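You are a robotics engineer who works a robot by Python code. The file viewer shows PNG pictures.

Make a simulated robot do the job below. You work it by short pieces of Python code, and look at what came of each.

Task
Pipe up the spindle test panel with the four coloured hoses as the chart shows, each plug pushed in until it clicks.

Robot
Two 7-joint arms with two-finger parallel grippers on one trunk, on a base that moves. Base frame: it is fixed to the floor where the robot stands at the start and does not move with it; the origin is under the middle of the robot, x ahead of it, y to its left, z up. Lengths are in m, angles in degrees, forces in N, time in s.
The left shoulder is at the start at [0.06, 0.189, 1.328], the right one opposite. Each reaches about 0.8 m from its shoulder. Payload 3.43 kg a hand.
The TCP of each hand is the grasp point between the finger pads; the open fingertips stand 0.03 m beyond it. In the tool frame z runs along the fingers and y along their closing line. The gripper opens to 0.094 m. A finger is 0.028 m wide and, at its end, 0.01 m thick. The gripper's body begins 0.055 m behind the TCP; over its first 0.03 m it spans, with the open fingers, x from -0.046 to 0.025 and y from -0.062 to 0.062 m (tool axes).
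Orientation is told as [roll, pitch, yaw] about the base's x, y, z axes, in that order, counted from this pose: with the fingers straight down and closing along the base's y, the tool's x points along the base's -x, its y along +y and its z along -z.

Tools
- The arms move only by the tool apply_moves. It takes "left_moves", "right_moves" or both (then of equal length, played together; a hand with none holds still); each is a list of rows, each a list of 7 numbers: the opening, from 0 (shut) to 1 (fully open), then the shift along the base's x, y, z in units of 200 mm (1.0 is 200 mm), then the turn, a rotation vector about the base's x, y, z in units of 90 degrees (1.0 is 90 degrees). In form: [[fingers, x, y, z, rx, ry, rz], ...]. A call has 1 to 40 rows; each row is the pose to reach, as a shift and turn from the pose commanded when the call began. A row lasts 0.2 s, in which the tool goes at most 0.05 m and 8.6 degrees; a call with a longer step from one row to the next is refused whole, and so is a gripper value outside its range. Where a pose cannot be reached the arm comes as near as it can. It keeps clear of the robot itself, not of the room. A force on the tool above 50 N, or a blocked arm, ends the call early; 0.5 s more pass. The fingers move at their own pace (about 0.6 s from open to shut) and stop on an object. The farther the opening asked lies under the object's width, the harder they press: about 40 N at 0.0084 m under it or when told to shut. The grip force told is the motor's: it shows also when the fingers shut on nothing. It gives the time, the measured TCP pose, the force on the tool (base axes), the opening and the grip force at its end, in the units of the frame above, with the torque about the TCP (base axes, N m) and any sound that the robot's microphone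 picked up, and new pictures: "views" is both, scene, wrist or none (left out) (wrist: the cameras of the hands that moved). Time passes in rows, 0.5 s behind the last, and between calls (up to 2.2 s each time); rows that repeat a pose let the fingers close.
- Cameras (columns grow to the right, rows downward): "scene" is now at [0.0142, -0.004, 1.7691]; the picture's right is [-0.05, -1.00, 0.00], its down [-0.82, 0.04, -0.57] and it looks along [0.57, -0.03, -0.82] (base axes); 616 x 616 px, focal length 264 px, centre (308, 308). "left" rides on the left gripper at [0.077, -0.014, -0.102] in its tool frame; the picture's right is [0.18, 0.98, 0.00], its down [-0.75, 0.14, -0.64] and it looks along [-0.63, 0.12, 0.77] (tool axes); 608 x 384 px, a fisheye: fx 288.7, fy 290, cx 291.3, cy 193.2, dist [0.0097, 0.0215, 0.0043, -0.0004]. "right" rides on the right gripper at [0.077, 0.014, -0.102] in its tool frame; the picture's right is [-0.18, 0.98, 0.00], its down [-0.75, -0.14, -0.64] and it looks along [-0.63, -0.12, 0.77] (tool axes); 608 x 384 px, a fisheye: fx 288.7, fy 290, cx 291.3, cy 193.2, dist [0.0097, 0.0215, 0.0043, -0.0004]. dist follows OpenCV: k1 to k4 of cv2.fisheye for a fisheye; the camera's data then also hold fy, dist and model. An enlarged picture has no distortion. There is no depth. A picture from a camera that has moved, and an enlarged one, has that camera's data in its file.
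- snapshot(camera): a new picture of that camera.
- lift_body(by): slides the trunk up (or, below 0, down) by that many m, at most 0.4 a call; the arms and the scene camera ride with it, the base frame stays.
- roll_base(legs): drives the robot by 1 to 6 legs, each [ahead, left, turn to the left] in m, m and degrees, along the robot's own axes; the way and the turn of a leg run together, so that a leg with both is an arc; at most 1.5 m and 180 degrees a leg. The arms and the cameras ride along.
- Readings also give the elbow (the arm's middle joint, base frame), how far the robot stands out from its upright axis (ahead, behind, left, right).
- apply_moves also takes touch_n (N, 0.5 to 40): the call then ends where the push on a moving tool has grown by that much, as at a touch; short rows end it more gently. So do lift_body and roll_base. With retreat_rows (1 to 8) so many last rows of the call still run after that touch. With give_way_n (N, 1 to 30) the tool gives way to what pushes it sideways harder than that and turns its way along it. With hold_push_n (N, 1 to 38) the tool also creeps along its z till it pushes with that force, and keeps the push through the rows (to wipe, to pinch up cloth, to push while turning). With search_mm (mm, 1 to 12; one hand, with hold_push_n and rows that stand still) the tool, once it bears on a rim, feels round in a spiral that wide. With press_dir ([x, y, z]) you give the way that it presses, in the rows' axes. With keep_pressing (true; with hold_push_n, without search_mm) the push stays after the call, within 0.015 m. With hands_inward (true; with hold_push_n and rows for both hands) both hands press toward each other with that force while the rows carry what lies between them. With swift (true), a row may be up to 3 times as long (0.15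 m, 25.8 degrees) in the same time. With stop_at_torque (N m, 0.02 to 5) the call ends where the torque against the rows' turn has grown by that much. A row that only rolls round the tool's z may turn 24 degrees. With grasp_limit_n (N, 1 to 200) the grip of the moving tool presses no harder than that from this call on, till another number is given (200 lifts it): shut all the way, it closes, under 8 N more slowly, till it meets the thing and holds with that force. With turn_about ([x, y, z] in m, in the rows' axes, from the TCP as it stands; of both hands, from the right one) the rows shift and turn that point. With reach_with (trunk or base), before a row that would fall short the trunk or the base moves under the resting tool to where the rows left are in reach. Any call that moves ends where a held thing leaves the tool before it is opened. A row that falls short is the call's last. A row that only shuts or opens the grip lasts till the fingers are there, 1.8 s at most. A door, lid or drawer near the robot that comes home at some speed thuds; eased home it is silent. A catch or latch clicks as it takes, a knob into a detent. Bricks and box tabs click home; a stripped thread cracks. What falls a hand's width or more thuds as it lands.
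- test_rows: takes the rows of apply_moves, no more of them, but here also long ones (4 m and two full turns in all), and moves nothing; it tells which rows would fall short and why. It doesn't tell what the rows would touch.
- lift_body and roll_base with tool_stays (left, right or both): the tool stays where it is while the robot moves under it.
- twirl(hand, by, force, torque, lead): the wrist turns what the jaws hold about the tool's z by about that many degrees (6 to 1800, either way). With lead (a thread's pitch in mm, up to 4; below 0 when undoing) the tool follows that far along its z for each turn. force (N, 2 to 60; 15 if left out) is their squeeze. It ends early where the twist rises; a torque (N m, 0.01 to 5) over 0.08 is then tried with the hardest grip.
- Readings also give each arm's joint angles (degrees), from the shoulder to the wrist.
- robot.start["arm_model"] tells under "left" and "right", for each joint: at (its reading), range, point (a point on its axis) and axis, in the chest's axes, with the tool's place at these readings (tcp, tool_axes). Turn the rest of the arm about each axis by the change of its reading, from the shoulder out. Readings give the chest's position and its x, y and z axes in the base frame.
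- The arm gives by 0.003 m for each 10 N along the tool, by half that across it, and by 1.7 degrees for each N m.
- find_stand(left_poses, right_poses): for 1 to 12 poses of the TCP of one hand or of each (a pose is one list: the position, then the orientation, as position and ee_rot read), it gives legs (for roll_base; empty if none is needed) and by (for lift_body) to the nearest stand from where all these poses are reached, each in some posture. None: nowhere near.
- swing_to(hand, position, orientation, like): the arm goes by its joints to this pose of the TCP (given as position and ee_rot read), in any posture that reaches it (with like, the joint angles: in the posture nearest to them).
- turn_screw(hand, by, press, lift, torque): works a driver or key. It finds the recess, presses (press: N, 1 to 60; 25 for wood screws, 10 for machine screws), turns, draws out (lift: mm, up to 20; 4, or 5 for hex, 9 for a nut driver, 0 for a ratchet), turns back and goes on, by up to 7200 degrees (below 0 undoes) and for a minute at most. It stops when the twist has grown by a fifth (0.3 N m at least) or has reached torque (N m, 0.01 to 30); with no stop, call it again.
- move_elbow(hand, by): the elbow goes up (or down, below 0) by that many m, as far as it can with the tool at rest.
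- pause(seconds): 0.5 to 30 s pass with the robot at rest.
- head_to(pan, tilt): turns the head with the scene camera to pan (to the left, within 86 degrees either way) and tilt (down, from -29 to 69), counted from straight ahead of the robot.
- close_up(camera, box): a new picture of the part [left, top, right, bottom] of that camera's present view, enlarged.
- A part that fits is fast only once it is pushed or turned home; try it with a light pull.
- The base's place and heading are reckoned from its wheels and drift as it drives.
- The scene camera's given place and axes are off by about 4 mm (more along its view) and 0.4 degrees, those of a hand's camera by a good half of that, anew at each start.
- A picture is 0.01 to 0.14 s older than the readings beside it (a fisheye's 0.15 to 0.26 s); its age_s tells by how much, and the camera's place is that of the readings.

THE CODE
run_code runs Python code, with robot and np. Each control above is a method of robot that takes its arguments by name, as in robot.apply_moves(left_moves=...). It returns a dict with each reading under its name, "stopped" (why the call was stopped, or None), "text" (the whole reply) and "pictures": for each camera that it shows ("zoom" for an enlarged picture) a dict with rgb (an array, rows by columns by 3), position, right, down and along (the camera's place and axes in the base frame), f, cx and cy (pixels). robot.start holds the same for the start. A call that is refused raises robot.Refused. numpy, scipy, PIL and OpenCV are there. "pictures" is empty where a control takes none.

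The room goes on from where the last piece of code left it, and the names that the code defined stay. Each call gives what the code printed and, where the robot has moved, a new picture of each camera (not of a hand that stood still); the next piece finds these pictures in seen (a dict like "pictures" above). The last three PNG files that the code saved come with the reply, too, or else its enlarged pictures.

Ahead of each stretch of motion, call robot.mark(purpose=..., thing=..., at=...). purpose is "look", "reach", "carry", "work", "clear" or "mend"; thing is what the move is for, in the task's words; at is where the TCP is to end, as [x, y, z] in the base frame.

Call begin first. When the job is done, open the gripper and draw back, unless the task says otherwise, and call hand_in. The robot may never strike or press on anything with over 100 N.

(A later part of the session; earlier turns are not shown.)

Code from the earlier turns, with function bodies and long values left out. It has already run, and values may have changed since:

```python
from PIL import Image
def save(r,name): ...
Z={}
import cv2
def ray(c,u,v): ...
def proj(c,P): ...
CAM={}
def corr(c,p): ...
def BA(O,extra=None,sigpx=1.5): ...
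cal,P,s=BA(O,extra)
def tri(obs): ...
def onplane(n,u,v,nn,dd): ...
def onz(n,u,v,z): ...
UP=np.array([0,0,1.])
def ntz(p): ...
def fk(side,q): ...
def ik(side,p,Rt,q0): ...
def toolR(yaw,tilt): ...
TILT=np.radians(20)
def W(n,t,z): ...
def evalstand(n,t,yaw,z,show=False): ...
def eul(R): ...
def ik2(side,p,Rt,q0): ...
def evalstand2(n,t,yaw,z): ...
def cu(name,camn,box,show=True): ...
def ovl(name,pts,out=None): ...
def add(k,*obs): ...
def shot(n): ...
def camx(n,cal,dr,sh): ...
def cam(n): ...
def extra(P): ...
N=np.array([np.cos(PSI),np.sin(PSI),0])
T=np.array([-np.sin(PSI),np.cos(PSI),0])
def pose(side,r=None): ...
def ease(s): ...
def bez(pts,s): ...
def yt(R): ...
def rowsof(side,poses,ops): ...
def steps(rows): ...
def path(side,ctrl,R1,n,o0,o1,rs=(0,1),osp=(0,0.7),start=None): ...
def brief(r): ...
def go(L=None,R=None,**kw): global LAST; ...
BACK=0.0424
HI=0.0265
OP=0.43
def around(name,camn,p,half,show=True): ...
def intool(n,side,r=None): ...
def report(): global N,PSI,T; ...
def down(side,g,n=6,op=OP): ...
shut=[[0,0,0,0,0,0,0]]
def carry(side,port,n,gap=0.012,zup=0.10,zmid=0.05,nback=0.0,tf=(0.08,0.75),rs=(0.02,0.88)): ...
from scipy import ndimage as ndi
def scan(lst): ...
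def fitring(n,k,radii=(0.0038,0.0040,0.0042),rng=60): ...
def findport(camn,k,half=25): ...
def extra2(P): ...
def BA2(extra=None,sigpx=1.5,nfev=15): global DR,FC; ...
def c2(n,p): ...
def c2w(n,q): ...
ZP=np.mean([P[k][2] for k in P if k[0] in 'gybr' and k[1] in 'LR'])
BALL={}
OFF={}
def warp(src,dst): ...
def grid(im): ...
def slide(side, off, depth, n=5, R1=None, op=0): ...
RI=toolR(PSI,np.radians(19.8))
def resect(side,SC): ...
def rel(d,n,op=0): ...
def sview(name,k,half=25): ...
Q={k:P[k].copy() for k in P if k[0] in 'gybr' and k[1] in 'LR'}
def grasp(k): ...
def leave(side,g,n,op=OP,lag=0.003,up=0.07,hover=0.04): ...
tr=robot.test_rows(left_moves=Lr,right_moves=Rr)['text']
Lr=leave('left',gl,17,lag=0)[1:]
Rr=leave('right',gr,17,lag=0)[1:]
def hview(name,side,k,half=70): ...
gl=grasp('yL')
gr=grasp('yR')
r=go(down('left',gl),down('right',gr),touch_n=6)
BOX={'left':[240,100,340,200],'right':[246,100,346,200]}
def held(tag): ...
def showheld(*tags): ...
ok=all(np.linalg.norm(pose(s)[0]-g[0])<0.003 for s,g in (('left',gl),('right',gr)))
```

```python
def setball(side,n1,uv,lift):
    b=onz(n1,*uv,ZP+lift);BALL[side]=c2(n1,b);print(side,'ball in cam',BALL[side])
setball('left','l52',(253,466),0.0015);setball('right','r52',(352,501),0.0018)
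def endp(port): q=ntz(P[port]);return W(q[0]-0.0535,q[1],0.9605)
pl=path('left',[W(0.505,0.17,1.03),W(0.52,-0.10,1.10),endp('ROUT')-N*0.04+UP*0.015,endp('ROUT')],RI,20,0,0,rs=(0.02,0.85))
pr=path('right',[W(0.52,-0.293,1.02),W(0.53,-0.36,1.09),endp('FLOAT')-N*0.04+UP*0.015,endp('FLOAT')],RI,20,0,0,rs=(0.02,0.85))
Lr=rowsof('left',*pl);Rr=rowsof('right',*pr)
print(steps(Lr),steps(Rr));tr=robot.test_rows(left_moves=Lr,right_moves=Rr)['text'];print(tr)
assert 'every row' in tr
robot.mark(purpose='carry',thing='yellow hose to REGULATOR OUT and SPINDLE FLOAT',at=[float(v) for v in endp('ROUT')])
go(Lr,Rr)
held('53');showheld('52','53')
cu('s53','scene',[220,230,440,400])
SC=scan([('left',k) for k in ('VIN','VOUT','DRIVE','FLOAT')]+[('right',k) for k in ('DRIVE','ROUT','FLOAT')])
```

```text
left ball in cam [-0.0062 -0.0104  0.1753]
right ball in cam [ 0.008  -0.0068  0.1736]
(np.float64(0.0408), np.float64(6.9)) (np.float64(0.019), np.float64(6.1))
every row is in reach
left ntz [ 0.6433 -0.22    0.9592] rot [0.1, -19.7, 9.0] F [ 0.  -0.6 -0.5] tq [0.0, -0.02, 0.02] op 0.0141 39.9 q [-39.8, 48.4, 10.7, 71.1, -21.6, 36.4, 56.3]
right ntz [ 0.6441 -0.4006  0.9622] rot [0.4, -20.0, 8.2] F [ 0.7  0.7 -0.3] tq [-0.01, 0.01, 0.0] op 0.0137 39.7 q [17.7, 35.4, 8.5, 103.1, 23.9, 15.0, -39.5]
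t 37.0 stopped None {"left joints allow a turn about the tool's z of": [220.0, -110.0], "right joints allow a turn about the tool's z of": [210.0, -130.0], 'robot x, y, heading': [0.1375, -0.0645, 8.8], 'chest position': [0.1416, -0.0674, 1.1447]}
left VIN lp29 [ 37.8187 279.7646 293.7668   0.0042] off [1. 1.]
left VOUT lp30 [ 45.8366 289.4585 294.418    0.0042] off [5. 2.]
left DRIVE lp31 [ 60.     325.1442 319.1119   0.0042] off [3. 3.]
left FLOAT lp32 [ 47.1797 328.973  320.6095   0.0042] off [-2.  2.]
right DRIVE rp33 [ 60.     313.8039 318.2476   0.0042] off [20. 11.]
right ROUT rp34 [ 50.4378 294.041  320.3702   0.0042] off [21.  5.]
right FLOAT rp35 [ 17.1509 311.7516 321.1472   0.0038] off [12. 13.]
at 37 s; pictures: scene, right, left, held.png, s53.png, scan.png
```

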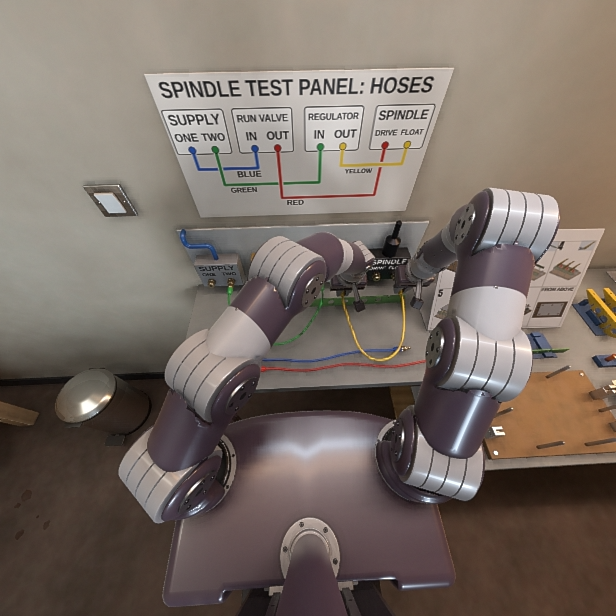

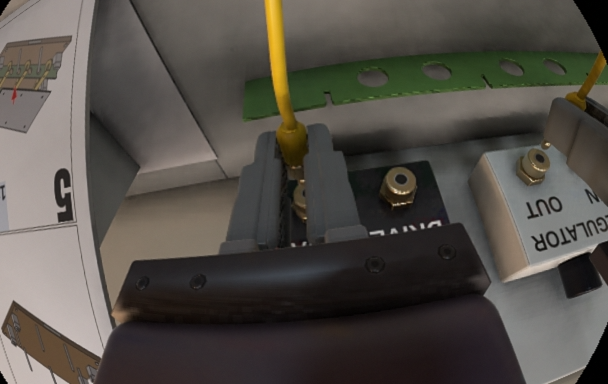

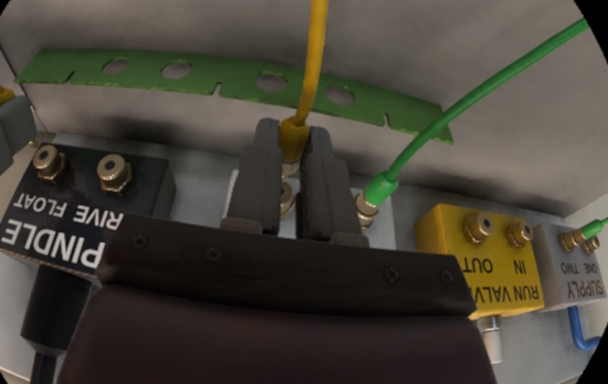

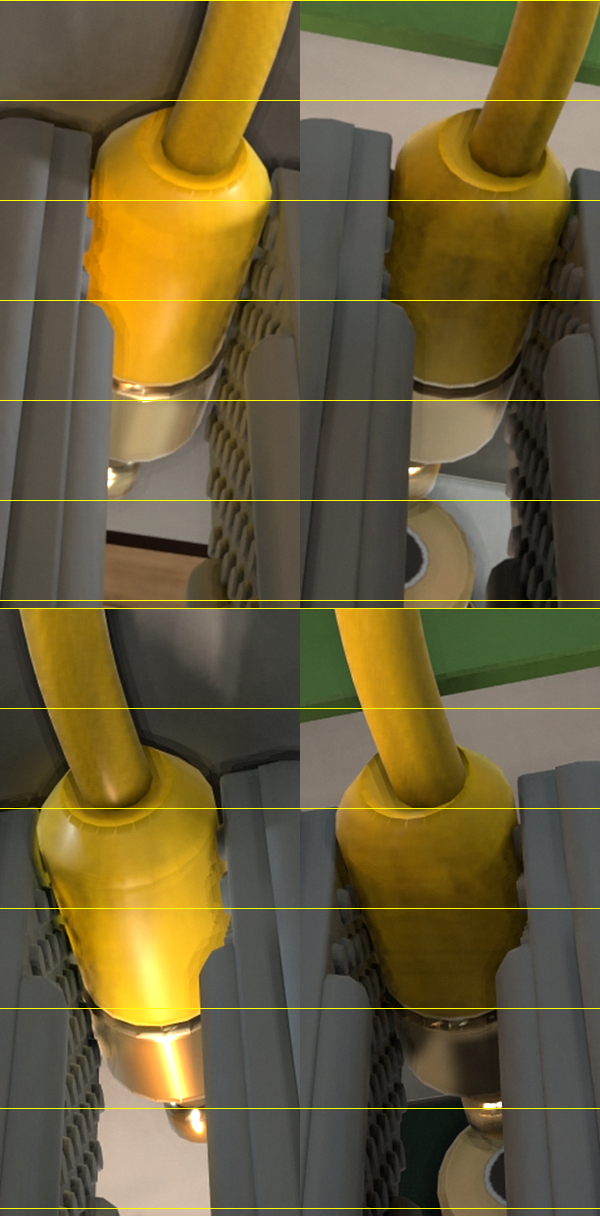

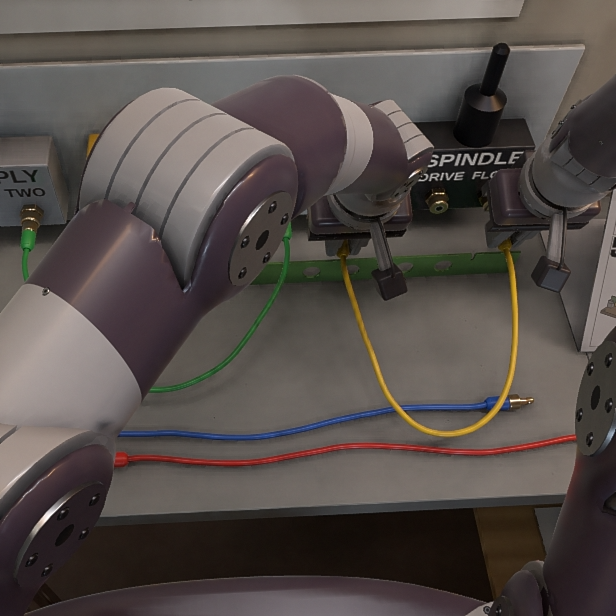

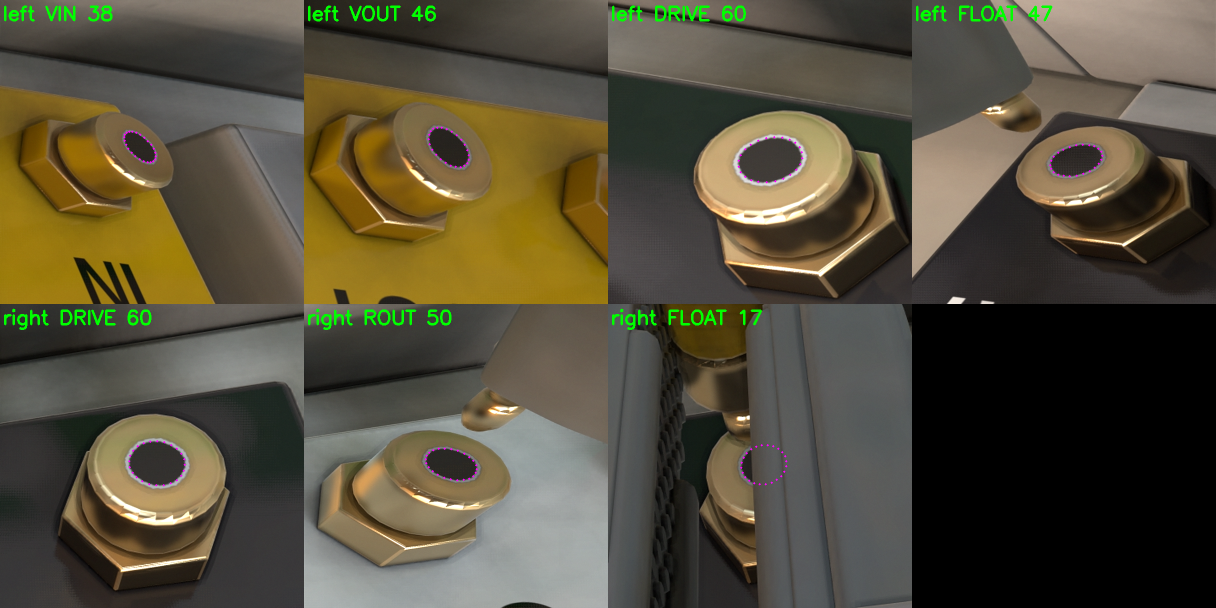

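```python
nl=resect('left',SC);nr=resect('right',SC)
def reball(side,n,uv):
    o,d=ray(cam(n),*uv);BALL[side]=c2(n,o+d*np.linalg.norm(BALL[side]))
reball('left','l53',(255,467));reball('right','r53',(346,498))
for side,port,n,o in (('left','ROUT','l53',[('l53',255,467),('rp34',352,220)]),('right','FLOAT','r53',[('r53',346,498),('lp32',228,232)])):
    w=c2w(n,BALL[side]);OFF[side]=ntz(P[port]-w);b,e=tri(o);print(port,OFF[side],'stereo',ntz(P[port]-b),e)
```

```text
left resect 4 [0.   0.06 0.02] [-0.6 -0.2  0.2] res px [ 1.4  0.2 -1.2 -0.2 -1.2 -0.1  1.4 -0. ]
right resect 2 [ 0.04 -0.08  0.03] [-1.1 -0.7  0.6] res px [-0.3 -1.2 -0.1  1. ]
ROUT [0.0151 0.     0.0019] stereo [ 0.0106 -0.0004  0.0047] [0.2, 0.2]
FLOAT [ 0.0171  0.001  -0.0016] stereo [0.0119 0.0015 0.0014] [0.2, 0.2]
at 37 s; pictures: none, as the robot has not moved
```

```python
def axisview(n,port,side,own):
    im=np.clip(Z[n]['rgb']*1.3,0,255).astype(np.uint8);c=cam(n)
    for d in np.arange(0,0.03,0.002):
        u,v=proj(c,P[port]-N*d);cv2.circle(im,(int(u),int(v)),3 if round(d*1000)%10 else 5,(255,0,255),-1)
    u,v=proj(c,c2w(own,BALL[side]));cv2.drawMarker(im,(int(u),int(v)),(0,255,0),cv2.MARKER_CROSS,20,2)
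    return im
Image.fromarray(np.hstack([axisview('rp34','ROUT','left','l53'),axisview('lp32','FLOAT','right','r53')])).save('ax.png')
Image.fromarray(np.hstack([axisview('l53','ROUT','left','l53'),axisview('r53','FLOAT','right','r53')])).save('ax2.png')
```

```text
at 37 s; pictures: ax.png, ax2.png
```

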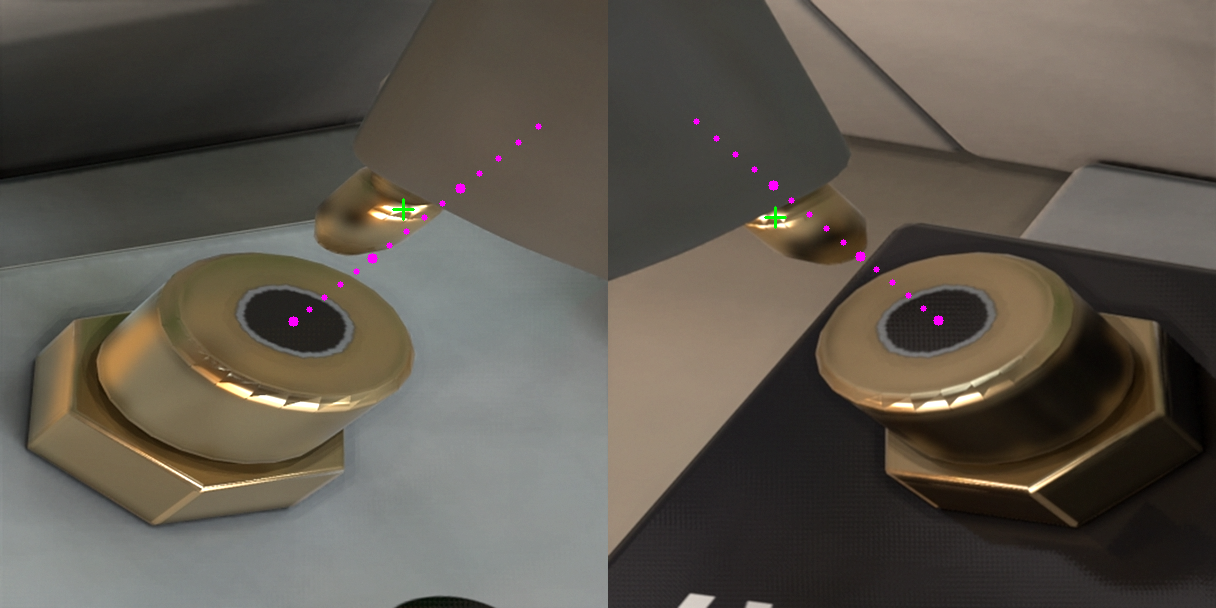

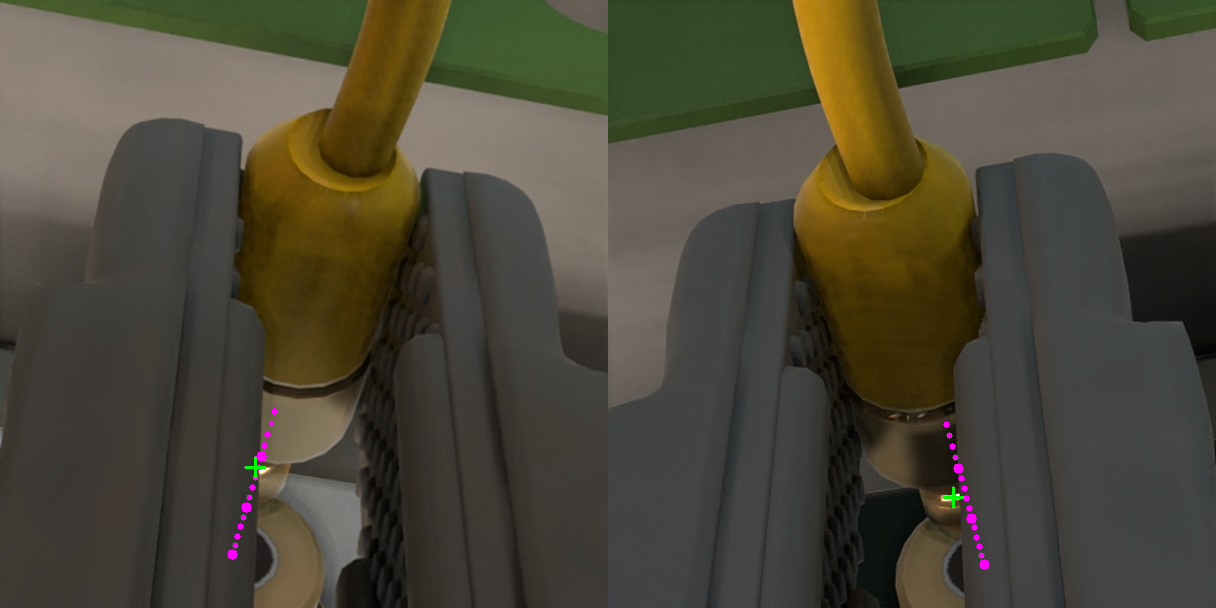

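```python
for side,port,n in (('left','ROUT','l53'),('right','FLOAT','r53')):
    o=cam(n)['position'];w=c2w(n,BALL[side]);d=w-o;w=w+d*(-0.0017/d[2]);BALL[side]=c2(n,w);OFF[side]=ntz(P[port]-w);print(port,OFF[side],BALL[side])
robot.mark(purpose='work',thing='yellow plugs into REGULATOR OUT and SPINDLE FLOAT',at=[float(v) for v in P['ROUT']-N*0.024+UP*0.025])
go(slide('left',OFF['left'],0.004,R1=RI),slide('right',OFF['right'],0.004,R1=RI),touch_n=8)
held('54');showheld('53','54')
SC=scan([('left',k) for k in ('VIN','VOUT','DRIVE','FLOAT')]+[('right',k) for k in ('DRIVE','ROUT')])
```

```text
ROUT [ 0.0126 -0.0002  0.0036] [-0.0061 -0.0105  0.1784]
FLOAT [0.0144 0.0013 0.0001] [ 0.0075 -0.0072  0.1768]
left ntz [ 0.657  -0.2214  0.9631] rot [-0.3, -20.0, 8.8] F [-3.3  1.4  0.5] tq [0.01, 0.02, 0.04] op 0.0141 39.7 q [-38.6, 50.3, 9.3, 68.4, -20.1, 37.6, 53.2]
right ntz [ 0.6605 -0.3997  0.9616] rot [-0.3, -19.5, 8.6] F [-3.6 -2.5 -1.7] tq [-0.08, 0.1, -0.08] op 0.0137 39.8 q [16.7, 38.6, 6.3, 99.5, 17.8, 17.4, -33.0]
t 38.5 stopped None {"left joints allow a turn about the tool's z of": [220.0, -120.0], "right joints allow a turn about the tool's z of": [200.0, -140.0], 'robot x, y, heading': [0.1374, -0.0646, 8.7], 'chest position': [0.1406, -0.0685, 1.1443]}
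left VIN lp36 [ 36.156  283.4176 287.3961   0.0042] off [ 5. -3.]
left VOUT lp37 [ 45.8766 279.6653 291.8825   0.0042] off [ 6. -5.]
left DRIVE lp38 [ 60.     317.6638 315.0689   0.0042] off [-7. -7.]
left FLOAT lp39 [ 23.6603 333.3461 318.0142   0.0042] off [-8. -6.]
right DRIVE rp40 [ 60.     294.3995 323.4716   0.0042] off [ 0. 13.]
right ROUT rp41 [ 27.1334 270.9899 327.936    0.0042] off [-1.  7.]
at 38 s; pictures: scene, right, left, held.png, scan.png
```

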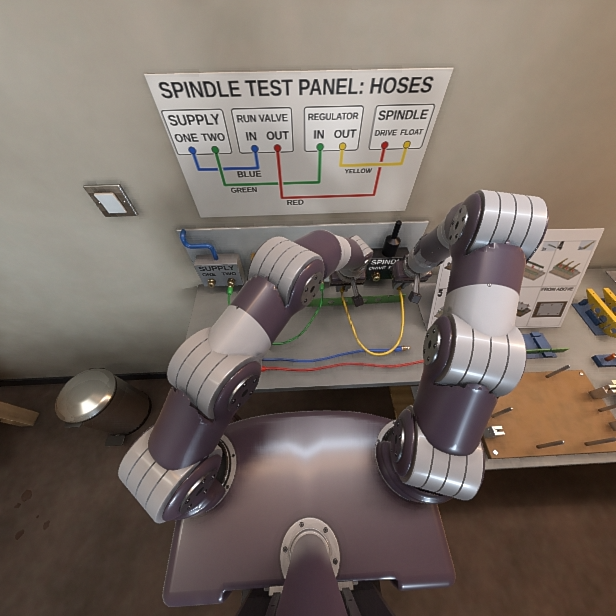

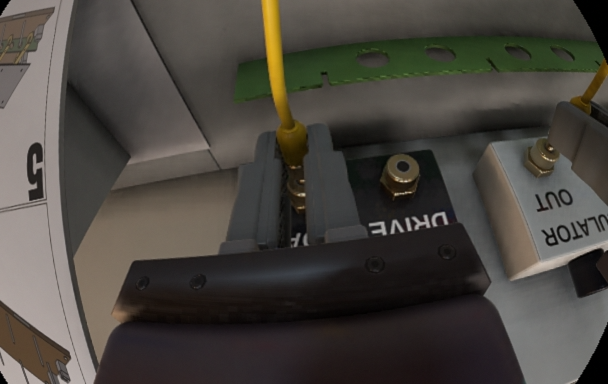

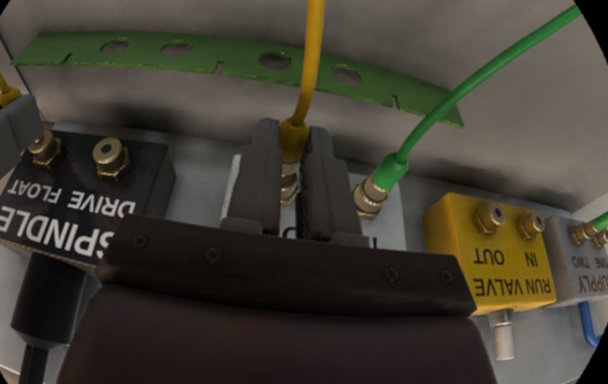

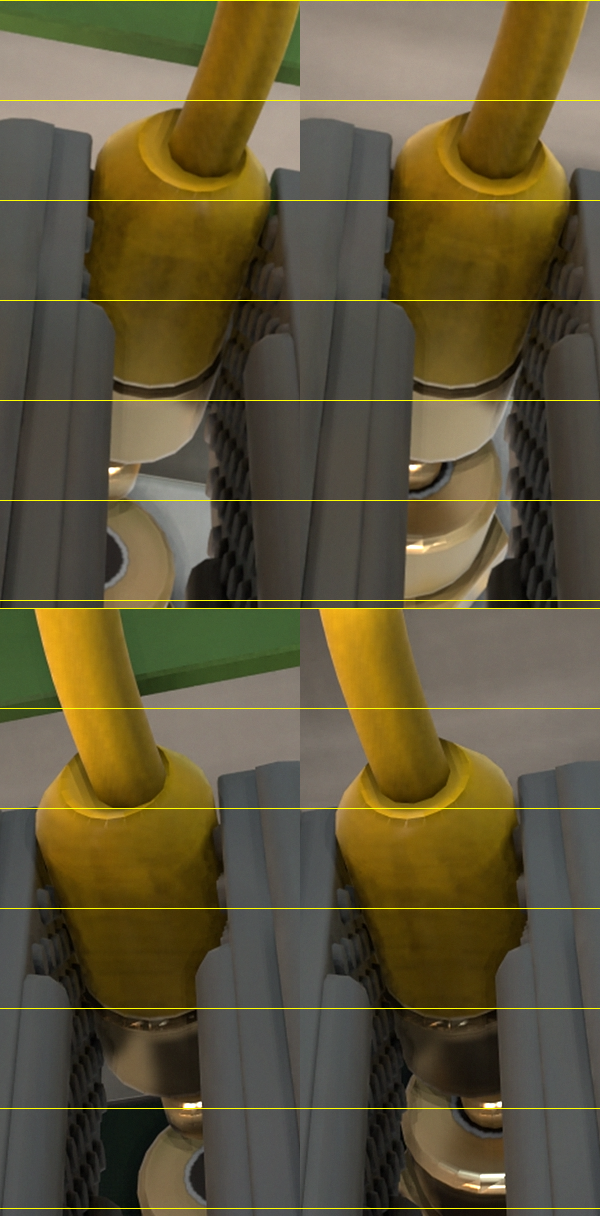

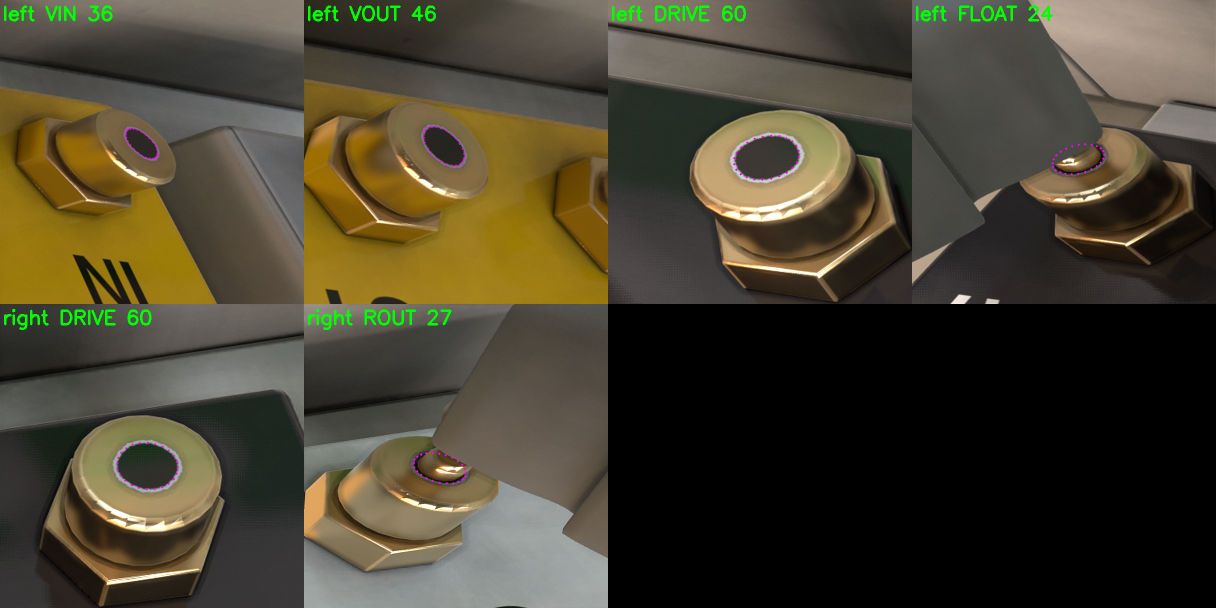

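```python
n0={s:ntz(pose(s)[0]) for s in ('left','right')}
r=go(rel(N*0.0245,6),None,touch_n=32)
for s in n0: print(s,ntz(pose(s)[0])-n0[s])
held('55');showheld('54','55')
```

```text
left ntz [ 0.6723 -0.2195  0.9629] rot [0.2, -18.2, 8.6] F [-30.6  -2.3   0. ] tq [-0.12, 0.72, 0.03] op 0.0139 40.3 q [-37.2, 55.0, 6.5, 62.5, -16.2, 42.4, 47.8]
right ntz [ 0.6586 -0.3997  0.9607] rot [-0.1, -19.6, 8.7] F [ 1.1 -1.4 -6.7] tq [-0.1, 0.21, -0.13] op 0.0137 40.2 q [16.6, 39.1, 6.2, 99.0, 17.4, 17.6, -32.4]
t 40.2 stopped None {"left joints allow a turn about the tool's z of": [220.0, -120.0], 'robot x, y, heading': [0.1373, -0.0646, 8.7], 'chest position': [0.1379, -0.0698, 1.1435], 'heard': 'snap'}
left [ 0.0153  0.0019 -0.0002]
right [-0.0019 -0.     -0.0009]
at 40 s; pictures: scene, left, held.png
```

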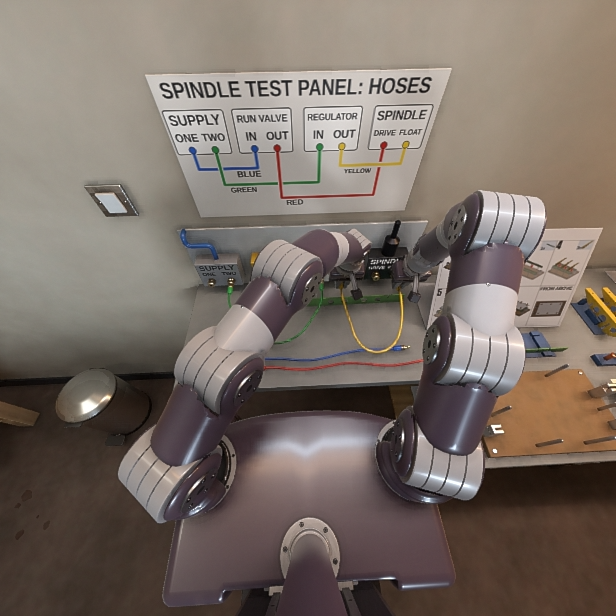

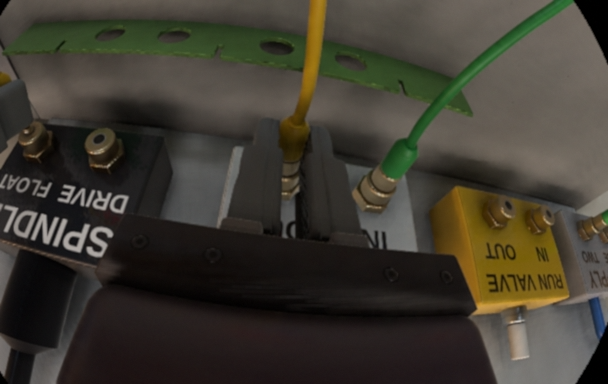

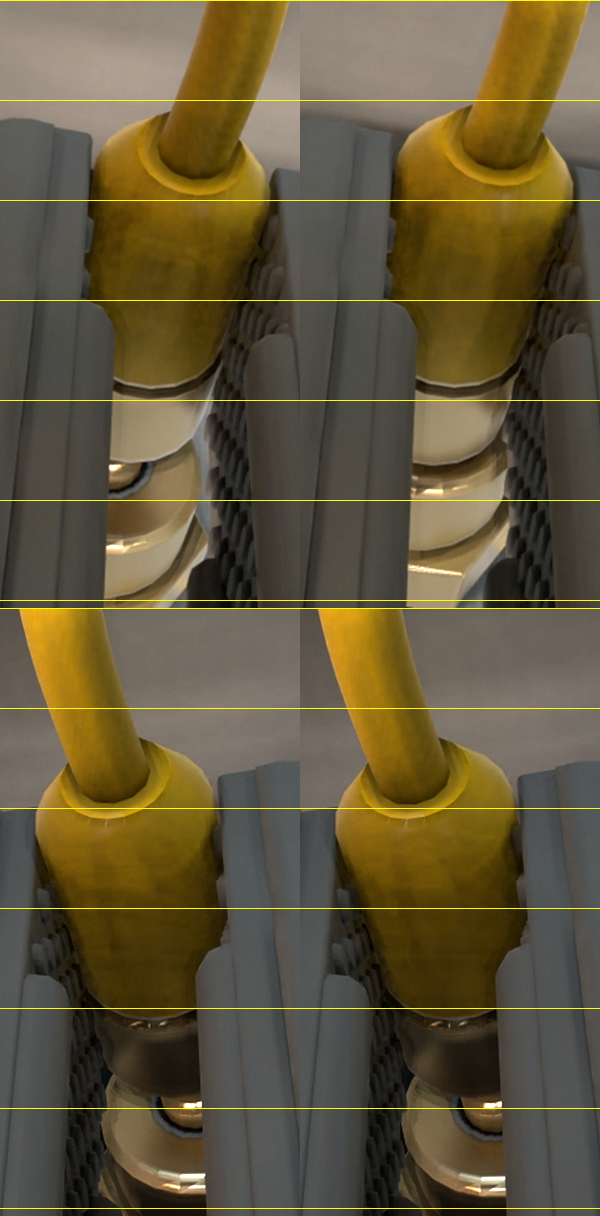

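```python
e=rel(-N*0.0095,3)
r=go(e+[e[-1]]*3,rel(N*0.0245-UP*0.0005,6),touch_n=34)
for s in n0: print(s,ntz(pose(s)[0])-n0[s])
held('56')
if r.get('heard')=='snap' and not r['stopped']:
    robot.mark(purpose='work',thing='light pull on the yellow plugs',at=[float(v) for v in pose('left')[0]])
    r=go(rel(-N*0.009,3),rel(-N*0.0185,3))
    for s in n0: print(s,ntz(pose(s)[0])-n0[s])
    held('57');showheld('56','57')
cu('s57','scene',[320,260,440,380])
```

```text
left ntz [ 0.6719 -0.2194  0.9625] rot [-0.3, -19.3, 8.6] F [-7.9 -0.8  1.1] tq [-0.1, 0.22, -0.04] op 0.0139 39.8 q [-37.5, 53.8, 7.5, 64.0, -17.7, 40.4, 49.6]
right ntz [ 0.6728 -0.4008  0.9627] rot [-0.4, -17.7, 8.6] F [-7.5 -3.1  1. ] tq [-0.1, 0.12, -0.04] op 0.0137 39.7 q [15.9, 41.8, 4.5, 95.0, 11.3, 21.9, -25.5]
t 42.2 stopped stopped in row 6 (right hand): the force on the tool changed by as much as was asked; the commanded pose now lies on the row's line, as far along as the tool got {"left joints allow a turn about the tool's z of": [220.0, -120.0], "right joints allow a turn about the tool's z of": [200.0, -140.0], 'robot x, y, heading': [0.1377, -0.0645, 8.8], 'chest position': [0.1378, -0.0684, 1.1448], 'heard': 'snap', 'stopped in row 6 (right hand)': "the force on the tool changed by as much as was asked; the commanded pose now lies on the row's line, as far along as the tool got"}
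left [ 0.0149  0.0021 -0.0006]
right [ 0.0123 -0.0011  0.0011]
at 42 s; pictures: scene, right, s57.png
```

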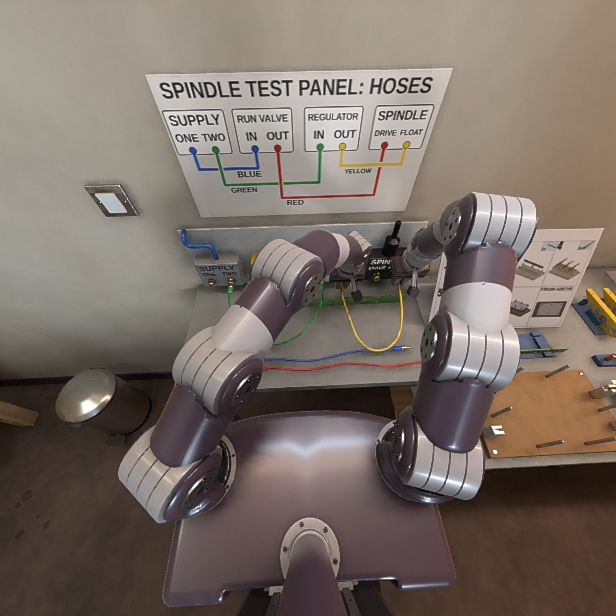

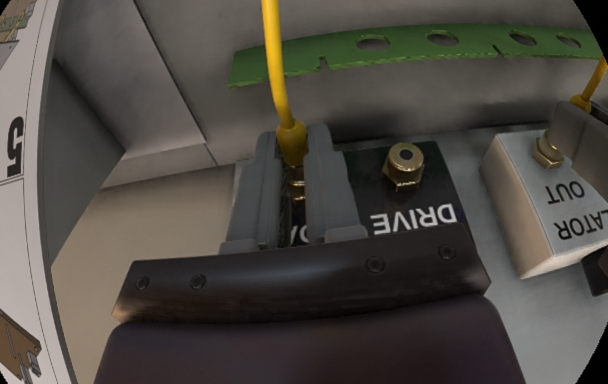

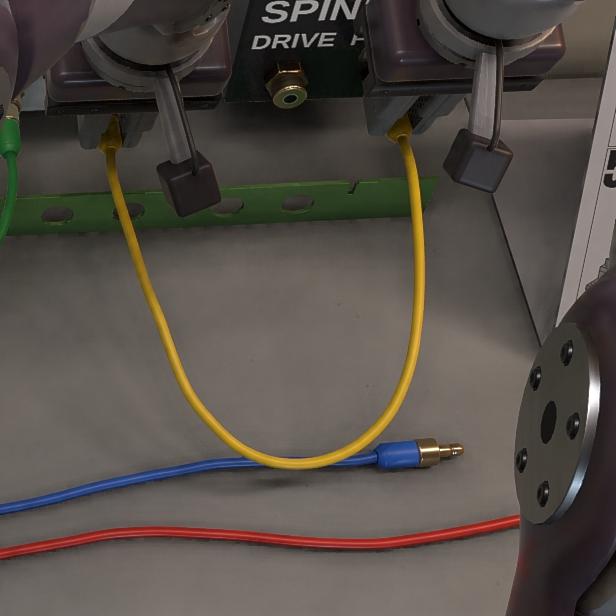

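```python
robot.mark(purpose='work',thing='light pull on the yellow plugs',at=[float(v) for v in pose('left')[0]])
r=go(rel(-N*0.008,3),rel(-N*0.008,3))
for s in n0: print(s,ntz(pose(s)[0])-n0[s])
held('57');showheld('56','57')
Image.fromarray(sview('s58','bR',35)).save('sv.png')
```

```text
left ntz [ 0.6683 -0.2197  0.9616] rot [-0.2, -20.1, 8.7] F [6.4 2.  3. ] tq [0.11, -0.26, 0.02] op 0.0139 40.3 q [-38.0, 52.2, 8.5, 65.8, -19.6, 38.8, 51.8]
right ntz [ 0.6724 -0.4006  0.9622] rot [-0.6, -18.4, 8.5] F [ 3.7 -4.5  3.7] tq [-0.05, -0.23, -0.1] op 0.0137 39.7 q [16.0, 40.5, 5.2, 96.7, 12.8, 20.0, -27.2]
t 43.0 stopped None {"left joints allow a turn about the tool's z of": [220.0, -120.0], "right joints allow a turn about the tool's z of": [200.0, -140.0], 'robot x, y, heading': [0.1378, -0.0645, 8.8], 'chest position': [0.1424, -0.0688, 1.1451]}
left [ 0.0113  0.0017 -0.0015]
right [ 0.0119 -0.0009  0.0006]
s58 {'bR': (387.2, 302.8), 'bRb': (234.6, 316.3)}
at 43 s; pictures: scene, held.png, sv.png
```

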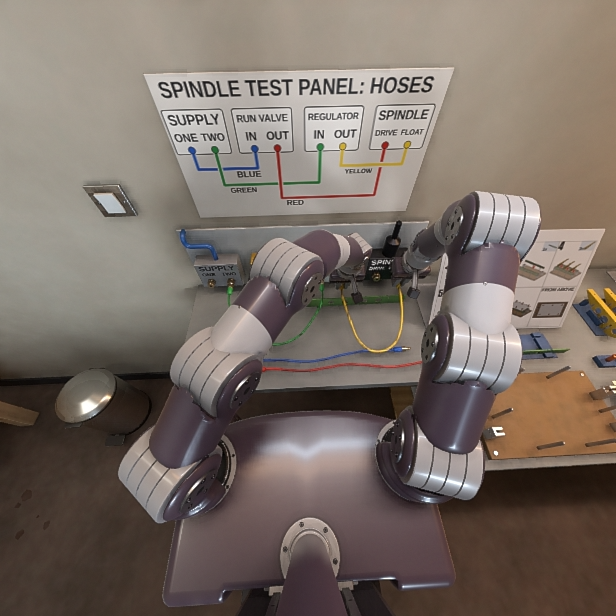

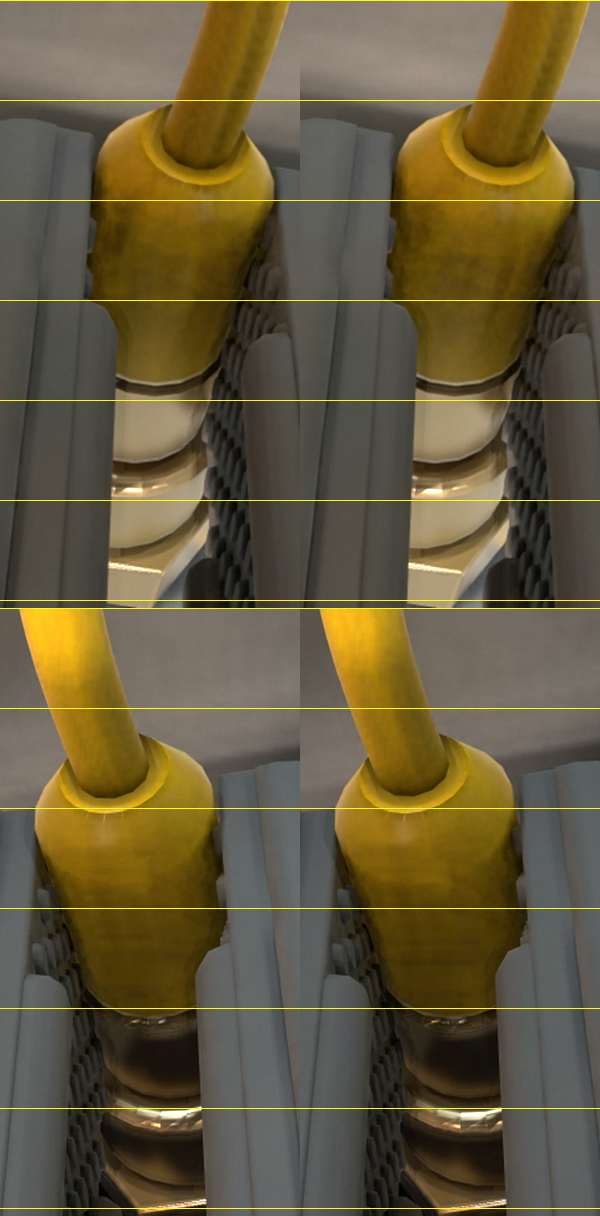

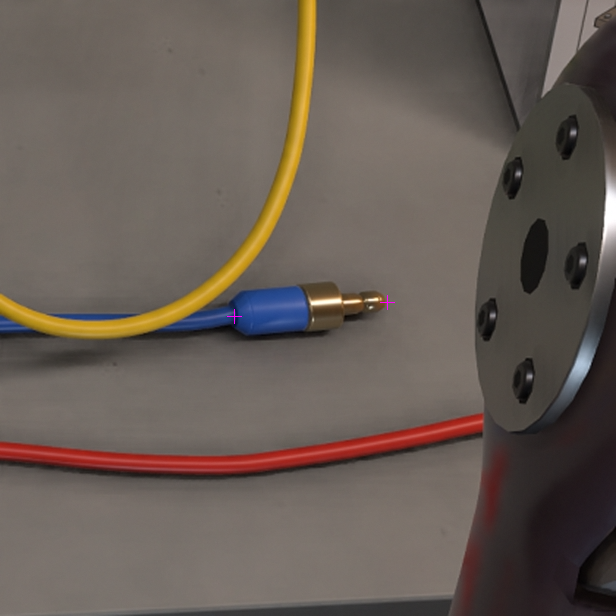

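```python
print('card low left',ntz(onz('s11',438,220,0.8595)),ntz(onz('r10',248,384,0.8595)))
for uv in ((482,0),): print('card edge',[ntz(onplane('s11',*uv,T,t)) for t in (-0.47,-0.48,-0.49)])
print('card back foot',ntz(onz('s11',397,108,0.8595)))
for z in (0.863,0.88,0.90):
    print(z,[ntz(onz('s58',u,v,z))[:2].round(3).tolist() for u,v in ((100,330),(170,314),(230,272),(275,205),(300,120))])
Q['bR']=onz('s58',385,301,ZP);Q['bRb']=onz('s58',232,315,ZP);print(ntz(Q['bR']),ntz(Q['bRb']))
```

```text
card low left [ 0.5438 -0.4838  0.8595] [ 0.5427 -0.4819  0.8595]
card edge [array([ 0.5918, -0.47  ,  0.9962]), array([ 0.6036, -0.48  ,  0.981 ]), array([ 0.6153, -0.49  ,  0.9657])]
card back foot [ 0.62   -0.4833  0.8595]
0.863 [[0.48, -0.314], [0.484, -0.339], [0.499, -0.363], [0.524, -0.385], [0.557, -0.402]]
0.88 [[0.472, -0.309], [0.476, -0.333], [0.49, -0.357], [0.515, -0.378], [0.548, -0.395]]
0.9 [[0.462, -0.303], [0.467, -0.326], [0.481, -0.349], [0.504, -0.37], [0.536, -0.386]]
[ 0.4832 -0.4111  0.8675] [ 0.4807 -0.3584  0.8675]
at 43 s; pictures: none, as the robot has not moved
```

```python
gl=grasp('bL');gr=grasp('bR');print(ntz(gl[0]),np.degrees(yt(gl[1])),ntz(gr[0]),np.degrees(yt(gr[1])))
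OP2=0.37
robot.mark(purpose='clear',thing='yellow hose plugs',at=[float(v) for v in pose('right')[0]+UP*0.05])
def openrows(side,op,poses,lag):
    return [[op,0,0,0,0,0,0]]+rowsof(side,[(p+N*lag,R) for p,R in poses],[op]*len(poses))
p0,Ra=pose('left');st=(p0-N*0.002,Ra)
pl=path('left',[st[0]+UP*0.08-N*0.012,gl[0]+UP*0.15-T*0.08,gl[0]+UP*0.04],gl[1],17,OP,OP,rs=(0.08,0.98),start=st)
p0,Ra=pose('right');st=(p0-N*0.004,Ra)
pr=path('right',[st[0]+UP*0.07-N*0.012+T*0.008,W(0.52,-0.355,1.04),gr[0]+UP*0.045-T*0.028],gr[1],17,OP2,OP2,rs=(0.12,1.0),start=st)
Lr=openrows('left',OP,pl[0],0.002);Rr=openrows('right',OP2,pr[0],0.004)
print(steps(Lr),steps(Rr));tr=robot.test_rows(left_moves=Lr,right_moves=Rr)['text'];print(tr)
assert 'every row' in tr
go(Lr[:1],Rr[:1])
robot.mark(purpose='reach',thing='blue hose, both plugs',at=[float(v) for v in gl[0]])
go(Lr[1:],Rr[1:])
Image.fromarray(np.hstack([hview('l60','left','bL'),hview('r60','right','bR',100)])).save('hv.png')
cu('s60','scene',[190,230,440,400])
```

```text
[0.4583 0.1286 0.894 ] [101.262  20.   ] [ 0.4812 -0.3688  0.894 ] [-78.6161  20.    ]
(np.float64(0.0415), np.float64(7.7)) (np.float64(0.0186), np.float64(7.4))
every row is in reach
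left ntz [ 0.6694 -0.2203  0.9613] rot [0.0, -20.2, 8.7] F [ 0.1 -0.6  0.5] tq [-0.02, 0.03, 0.0] op 0.0408 0.0 q [-38.1, 52.5, 8.3, 65.4, -19.7, 39.2, 51.9]
right ntz [ 0.671  -0.3988  0.9621] rot [-0.6, -18.4, 8.4] F [0.5 0.7 0. ] tq [-0.03, 0.02, 0.02] op 0.0348 0.1 q [16.0, 40.6, 5.1, 96.5, 12.6, 20.3, -27.0]
t 44.6 stopped None {"left joints allow a turn about the tool's z of": [220.0, -120.0], "right joints allow a turn about the tool's z of": [200.0, -140.0], 'robot x, y, heading': [0.1374, -0.0646, 8.7], 'chest position': [0.1409, -0.0678, 1.143]}
left ntz [0.4581 0.1284 0.9333] rot [0.1, -19.5, 100.9] F [ 0.2 -0.3 -0.2] tq [-0.04, 0.0, -0.01] op 0.0408 0.2 q [-9.0, 7.4, 42.9, 113.1, -44.9, 27.8, 143.3]
right ntz [ 0.4792 -0.3947  0.9369] rot [0.3, -19.7, -78.5] F [0.7 1.  0.2] tq [0.01, -0.04, 0.0] op 0.0348 0.1 q [9.9, 10.2, 40.0, 111.1, -55.3, 23.5, 129.2]
t 49.0 stopped None {"left joints allow a turn about the tool's z of": [330.0, -40.0], "right joints allow a turn about the tool's z of": [60.0, -320.0], 'robot x, y, heading': [0.1375, -0.0645, 8.8], 'chest position': [0.1396, -0.0667, 1.1457]}
l60 {'bL': (279.7, 440.2), 'bLb': (338.2, 191.3)}
r60 {'bR': (327.1, 353.2), 'bRb': (281.3, 132.2)}
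at 49 s; pictures: scene, right, left, hv.png, s60.png
```

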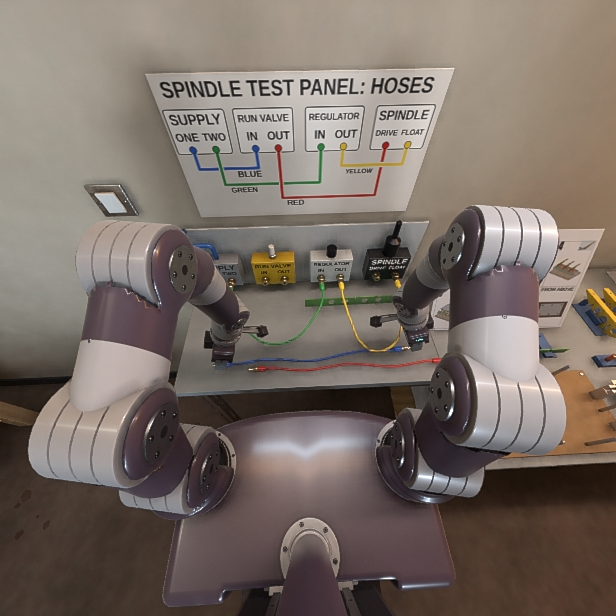

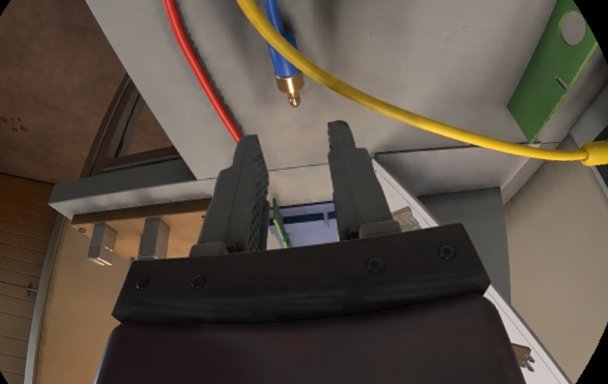

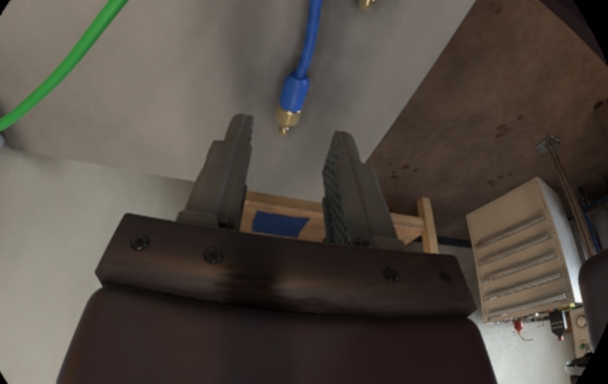

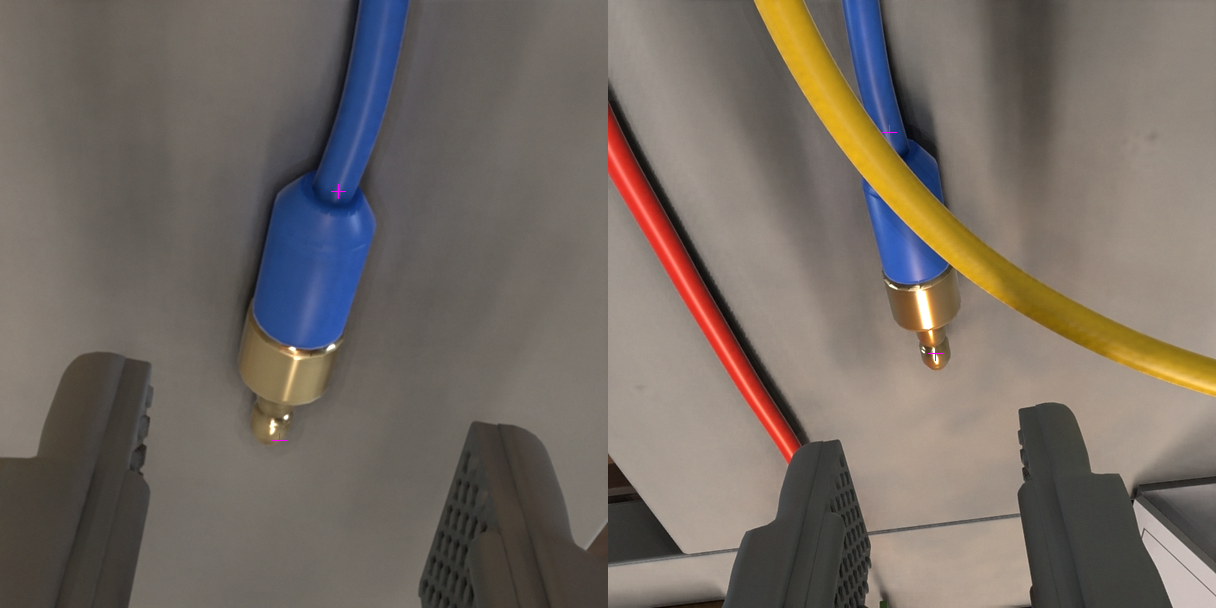

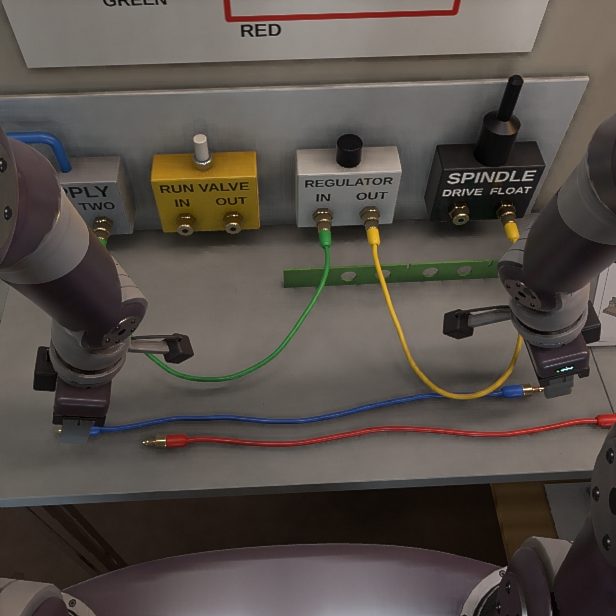

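```python
def ymask(im,col='y'):
    h=cv2.cvtColor(im,cv2.COLOR_RGB2HSV)
    rng={'y':(20,32),'g':(55,80),'b':(100,120)}[col]
    return ((h[...,0]>=rng[0])&(h[...,0]<=rng[1])&(h[...,1]>150)&(h[...,2]>50))
cu('s61','scene',[340,290,420,370]);Z['r61']=robot.snapshot(camera='right')['pictures']['right'];CAM['r61']='right'
m=ymask(Z['s61']['rgb']);dt=ndi.distance_transform_edt(m)-ndi.distance_transform_edt(~m)
mr=ymask(Z['r61']['rgb']);dr_=ndi.distance_transform_edt(mr)
cs=cam('s61');cr=cam('r61');pts=[]
for u in range(246,470,12):
    col=dr_[:170,u];v=np.argmax(ndi.gaussian_filter1d(col,2))
    o,d=ray(cr,u+.5,v+.5);best=(-99,)
    for s in np.arange(0.05,0.2,0.0005):
        p=o+d*s
        if p[2]<0.86: break
        q=proj(cs,p)
        if 0<q[0]<615 and 0<q[1]<615 and dt[int(q[1]),int(q[0])]>best[0]: best=(dt[int(q[1]),int(q[0])],p)
    print(u,v,round(best[0],1),ntz(best[1]))
Q['bL']=onz('l60',271,433,ZP);Q['bLb']=onz('l60',337,191,ZP);Q['bR']=onz('r60',327,362,ZP);Q['bRb']=onz('r60',281,148,ZP)
for k in ('bL','bLb','bR','bRb'): print(k,ntz(Q[k]))
```

```text
246 0 7.6 [ 0.4713 -0.3313  0.8903]
258 20 7.8 [ 0.4746 -0.34    0.8935]
270 34 7.8 [ 0.4785 -0.3464  0.8957]
282 46 7.8 [ 0.4827 -0.3514  0.8988]
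294 56 8.5 [ 0.4871 -0.3568  0.8996]
306 66 7.8 [ 0.4916 -0.3609  0.9025]
318 74 7.3 [ 0.4963 -0.3647  0.9043]
330 81 7.2 [ 0.5011 -0.3674  0.9068]
342 88 7.2 [ 0.506  -0.3698  0.9095]
354 94 7.2 [ 0.511  -0.3723  0.9114]
366 100 7.3 [ 0.5162 -0.3749  0.9132]
378 105 7.6 [ 0.5216 -0.377   0.9148]
390 110 5.4 [ 0.5263 -0.3773  0.9184]
402 115 -3.0 [ 0.53   -0.3756  0.9236]
414 119 -18.0 [ 0.535  -0.3761  0.9261]
426 123 -32.0 [ 0.5401 -0.3767  0.9283]
438 127 -45.9 [ 0.5416 -0.3717  0.9354]
450 131 -59.5 [ 0.5419 -0.3655  0.9431]
462 135 -72.1 [ 0.5448 -0.3636  0.947 ]
bL [0.4583 0.1696 0.8675]
bLb [0.4589 0.1186 0.8675]
bR [ 0.4828 -0.4139  0.8675]
bRb [ 0.4802 -0.3612  0.8675]
at 49 s; pictures: s61.png
```

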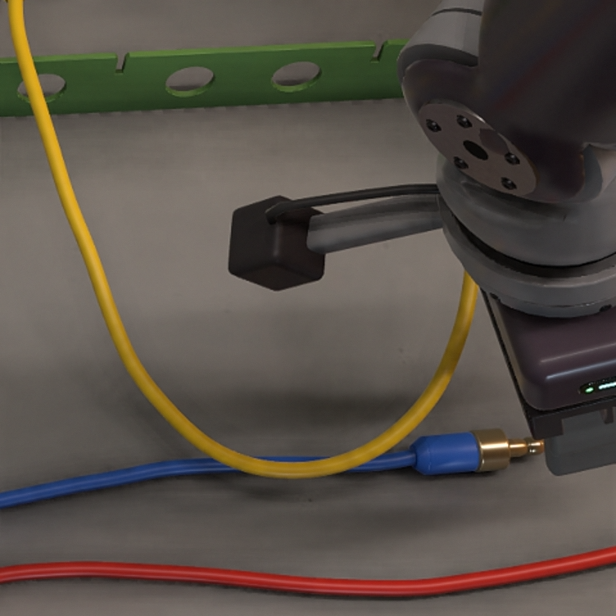

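```python
Q['bR']=Q['bR']+T*0.001;Q['bL']=Q['bL']+T*0.0007
gl=grasp('bL');gr=grasp('bR');print(ntz(gl[0]),np.degrees(yt(gl[1])),ntz(gr[0]),np.degrees(yt(gr[1])))
ax=Q['bR']-Q['bRb'];ax[2]=0;ax/=np.linalg.norm(ax)
Rr=rowsof('right',*path('right',[gr[0]+ax*0.03+UP*0.002,gr[0]+ax*0.022,gr[0]],gr[1],9,OP2,OP2,rs=(0,0.5)))
r=go(down('left',gl,9),Rr,touch_n=6)
held('61');showheld('61')
```

```text
[0.4588 0.1279 0.894 ] [99.4102 20.    ] [ 0.4806 -0.3706  0.894 ] [-78.371  20.   ]
left ntz [0.4591 0.1276 0.8925] rot [0.1, -20.1, 99.8] F [ 0.2 -0.1 -0.5] tq [0.01, -0.01, -0.03] op 0.0408 0.1 q [-9.2, 11.1, 51.5, 105.8, -53.5, 24.7, 151.8]
right ntz [ 0.4828 -0.3691  0.8953] rot [-0.1, -19.7, -78.5] F [-0.2 -0.5  0.1] tq [0.0, -0.01, -0.01] op 0.0348 0.0 q [4.9, 13.7, 48.8, 104.0, -62.4, 22.2, 142.3]
t 52.0 stopped None {"left joints allow a turn about the tool's z of": [350.0, -40.0], "right joints allow a turn about the tool's z of": [60.0, -340.0], 'robot x, y, heading': [0.1375, -0.0645, 8.8], 'chest position': [0.1403, -0.0663, 1.1458]}
at 52 s; pictures: scene, right, left, held.png
```

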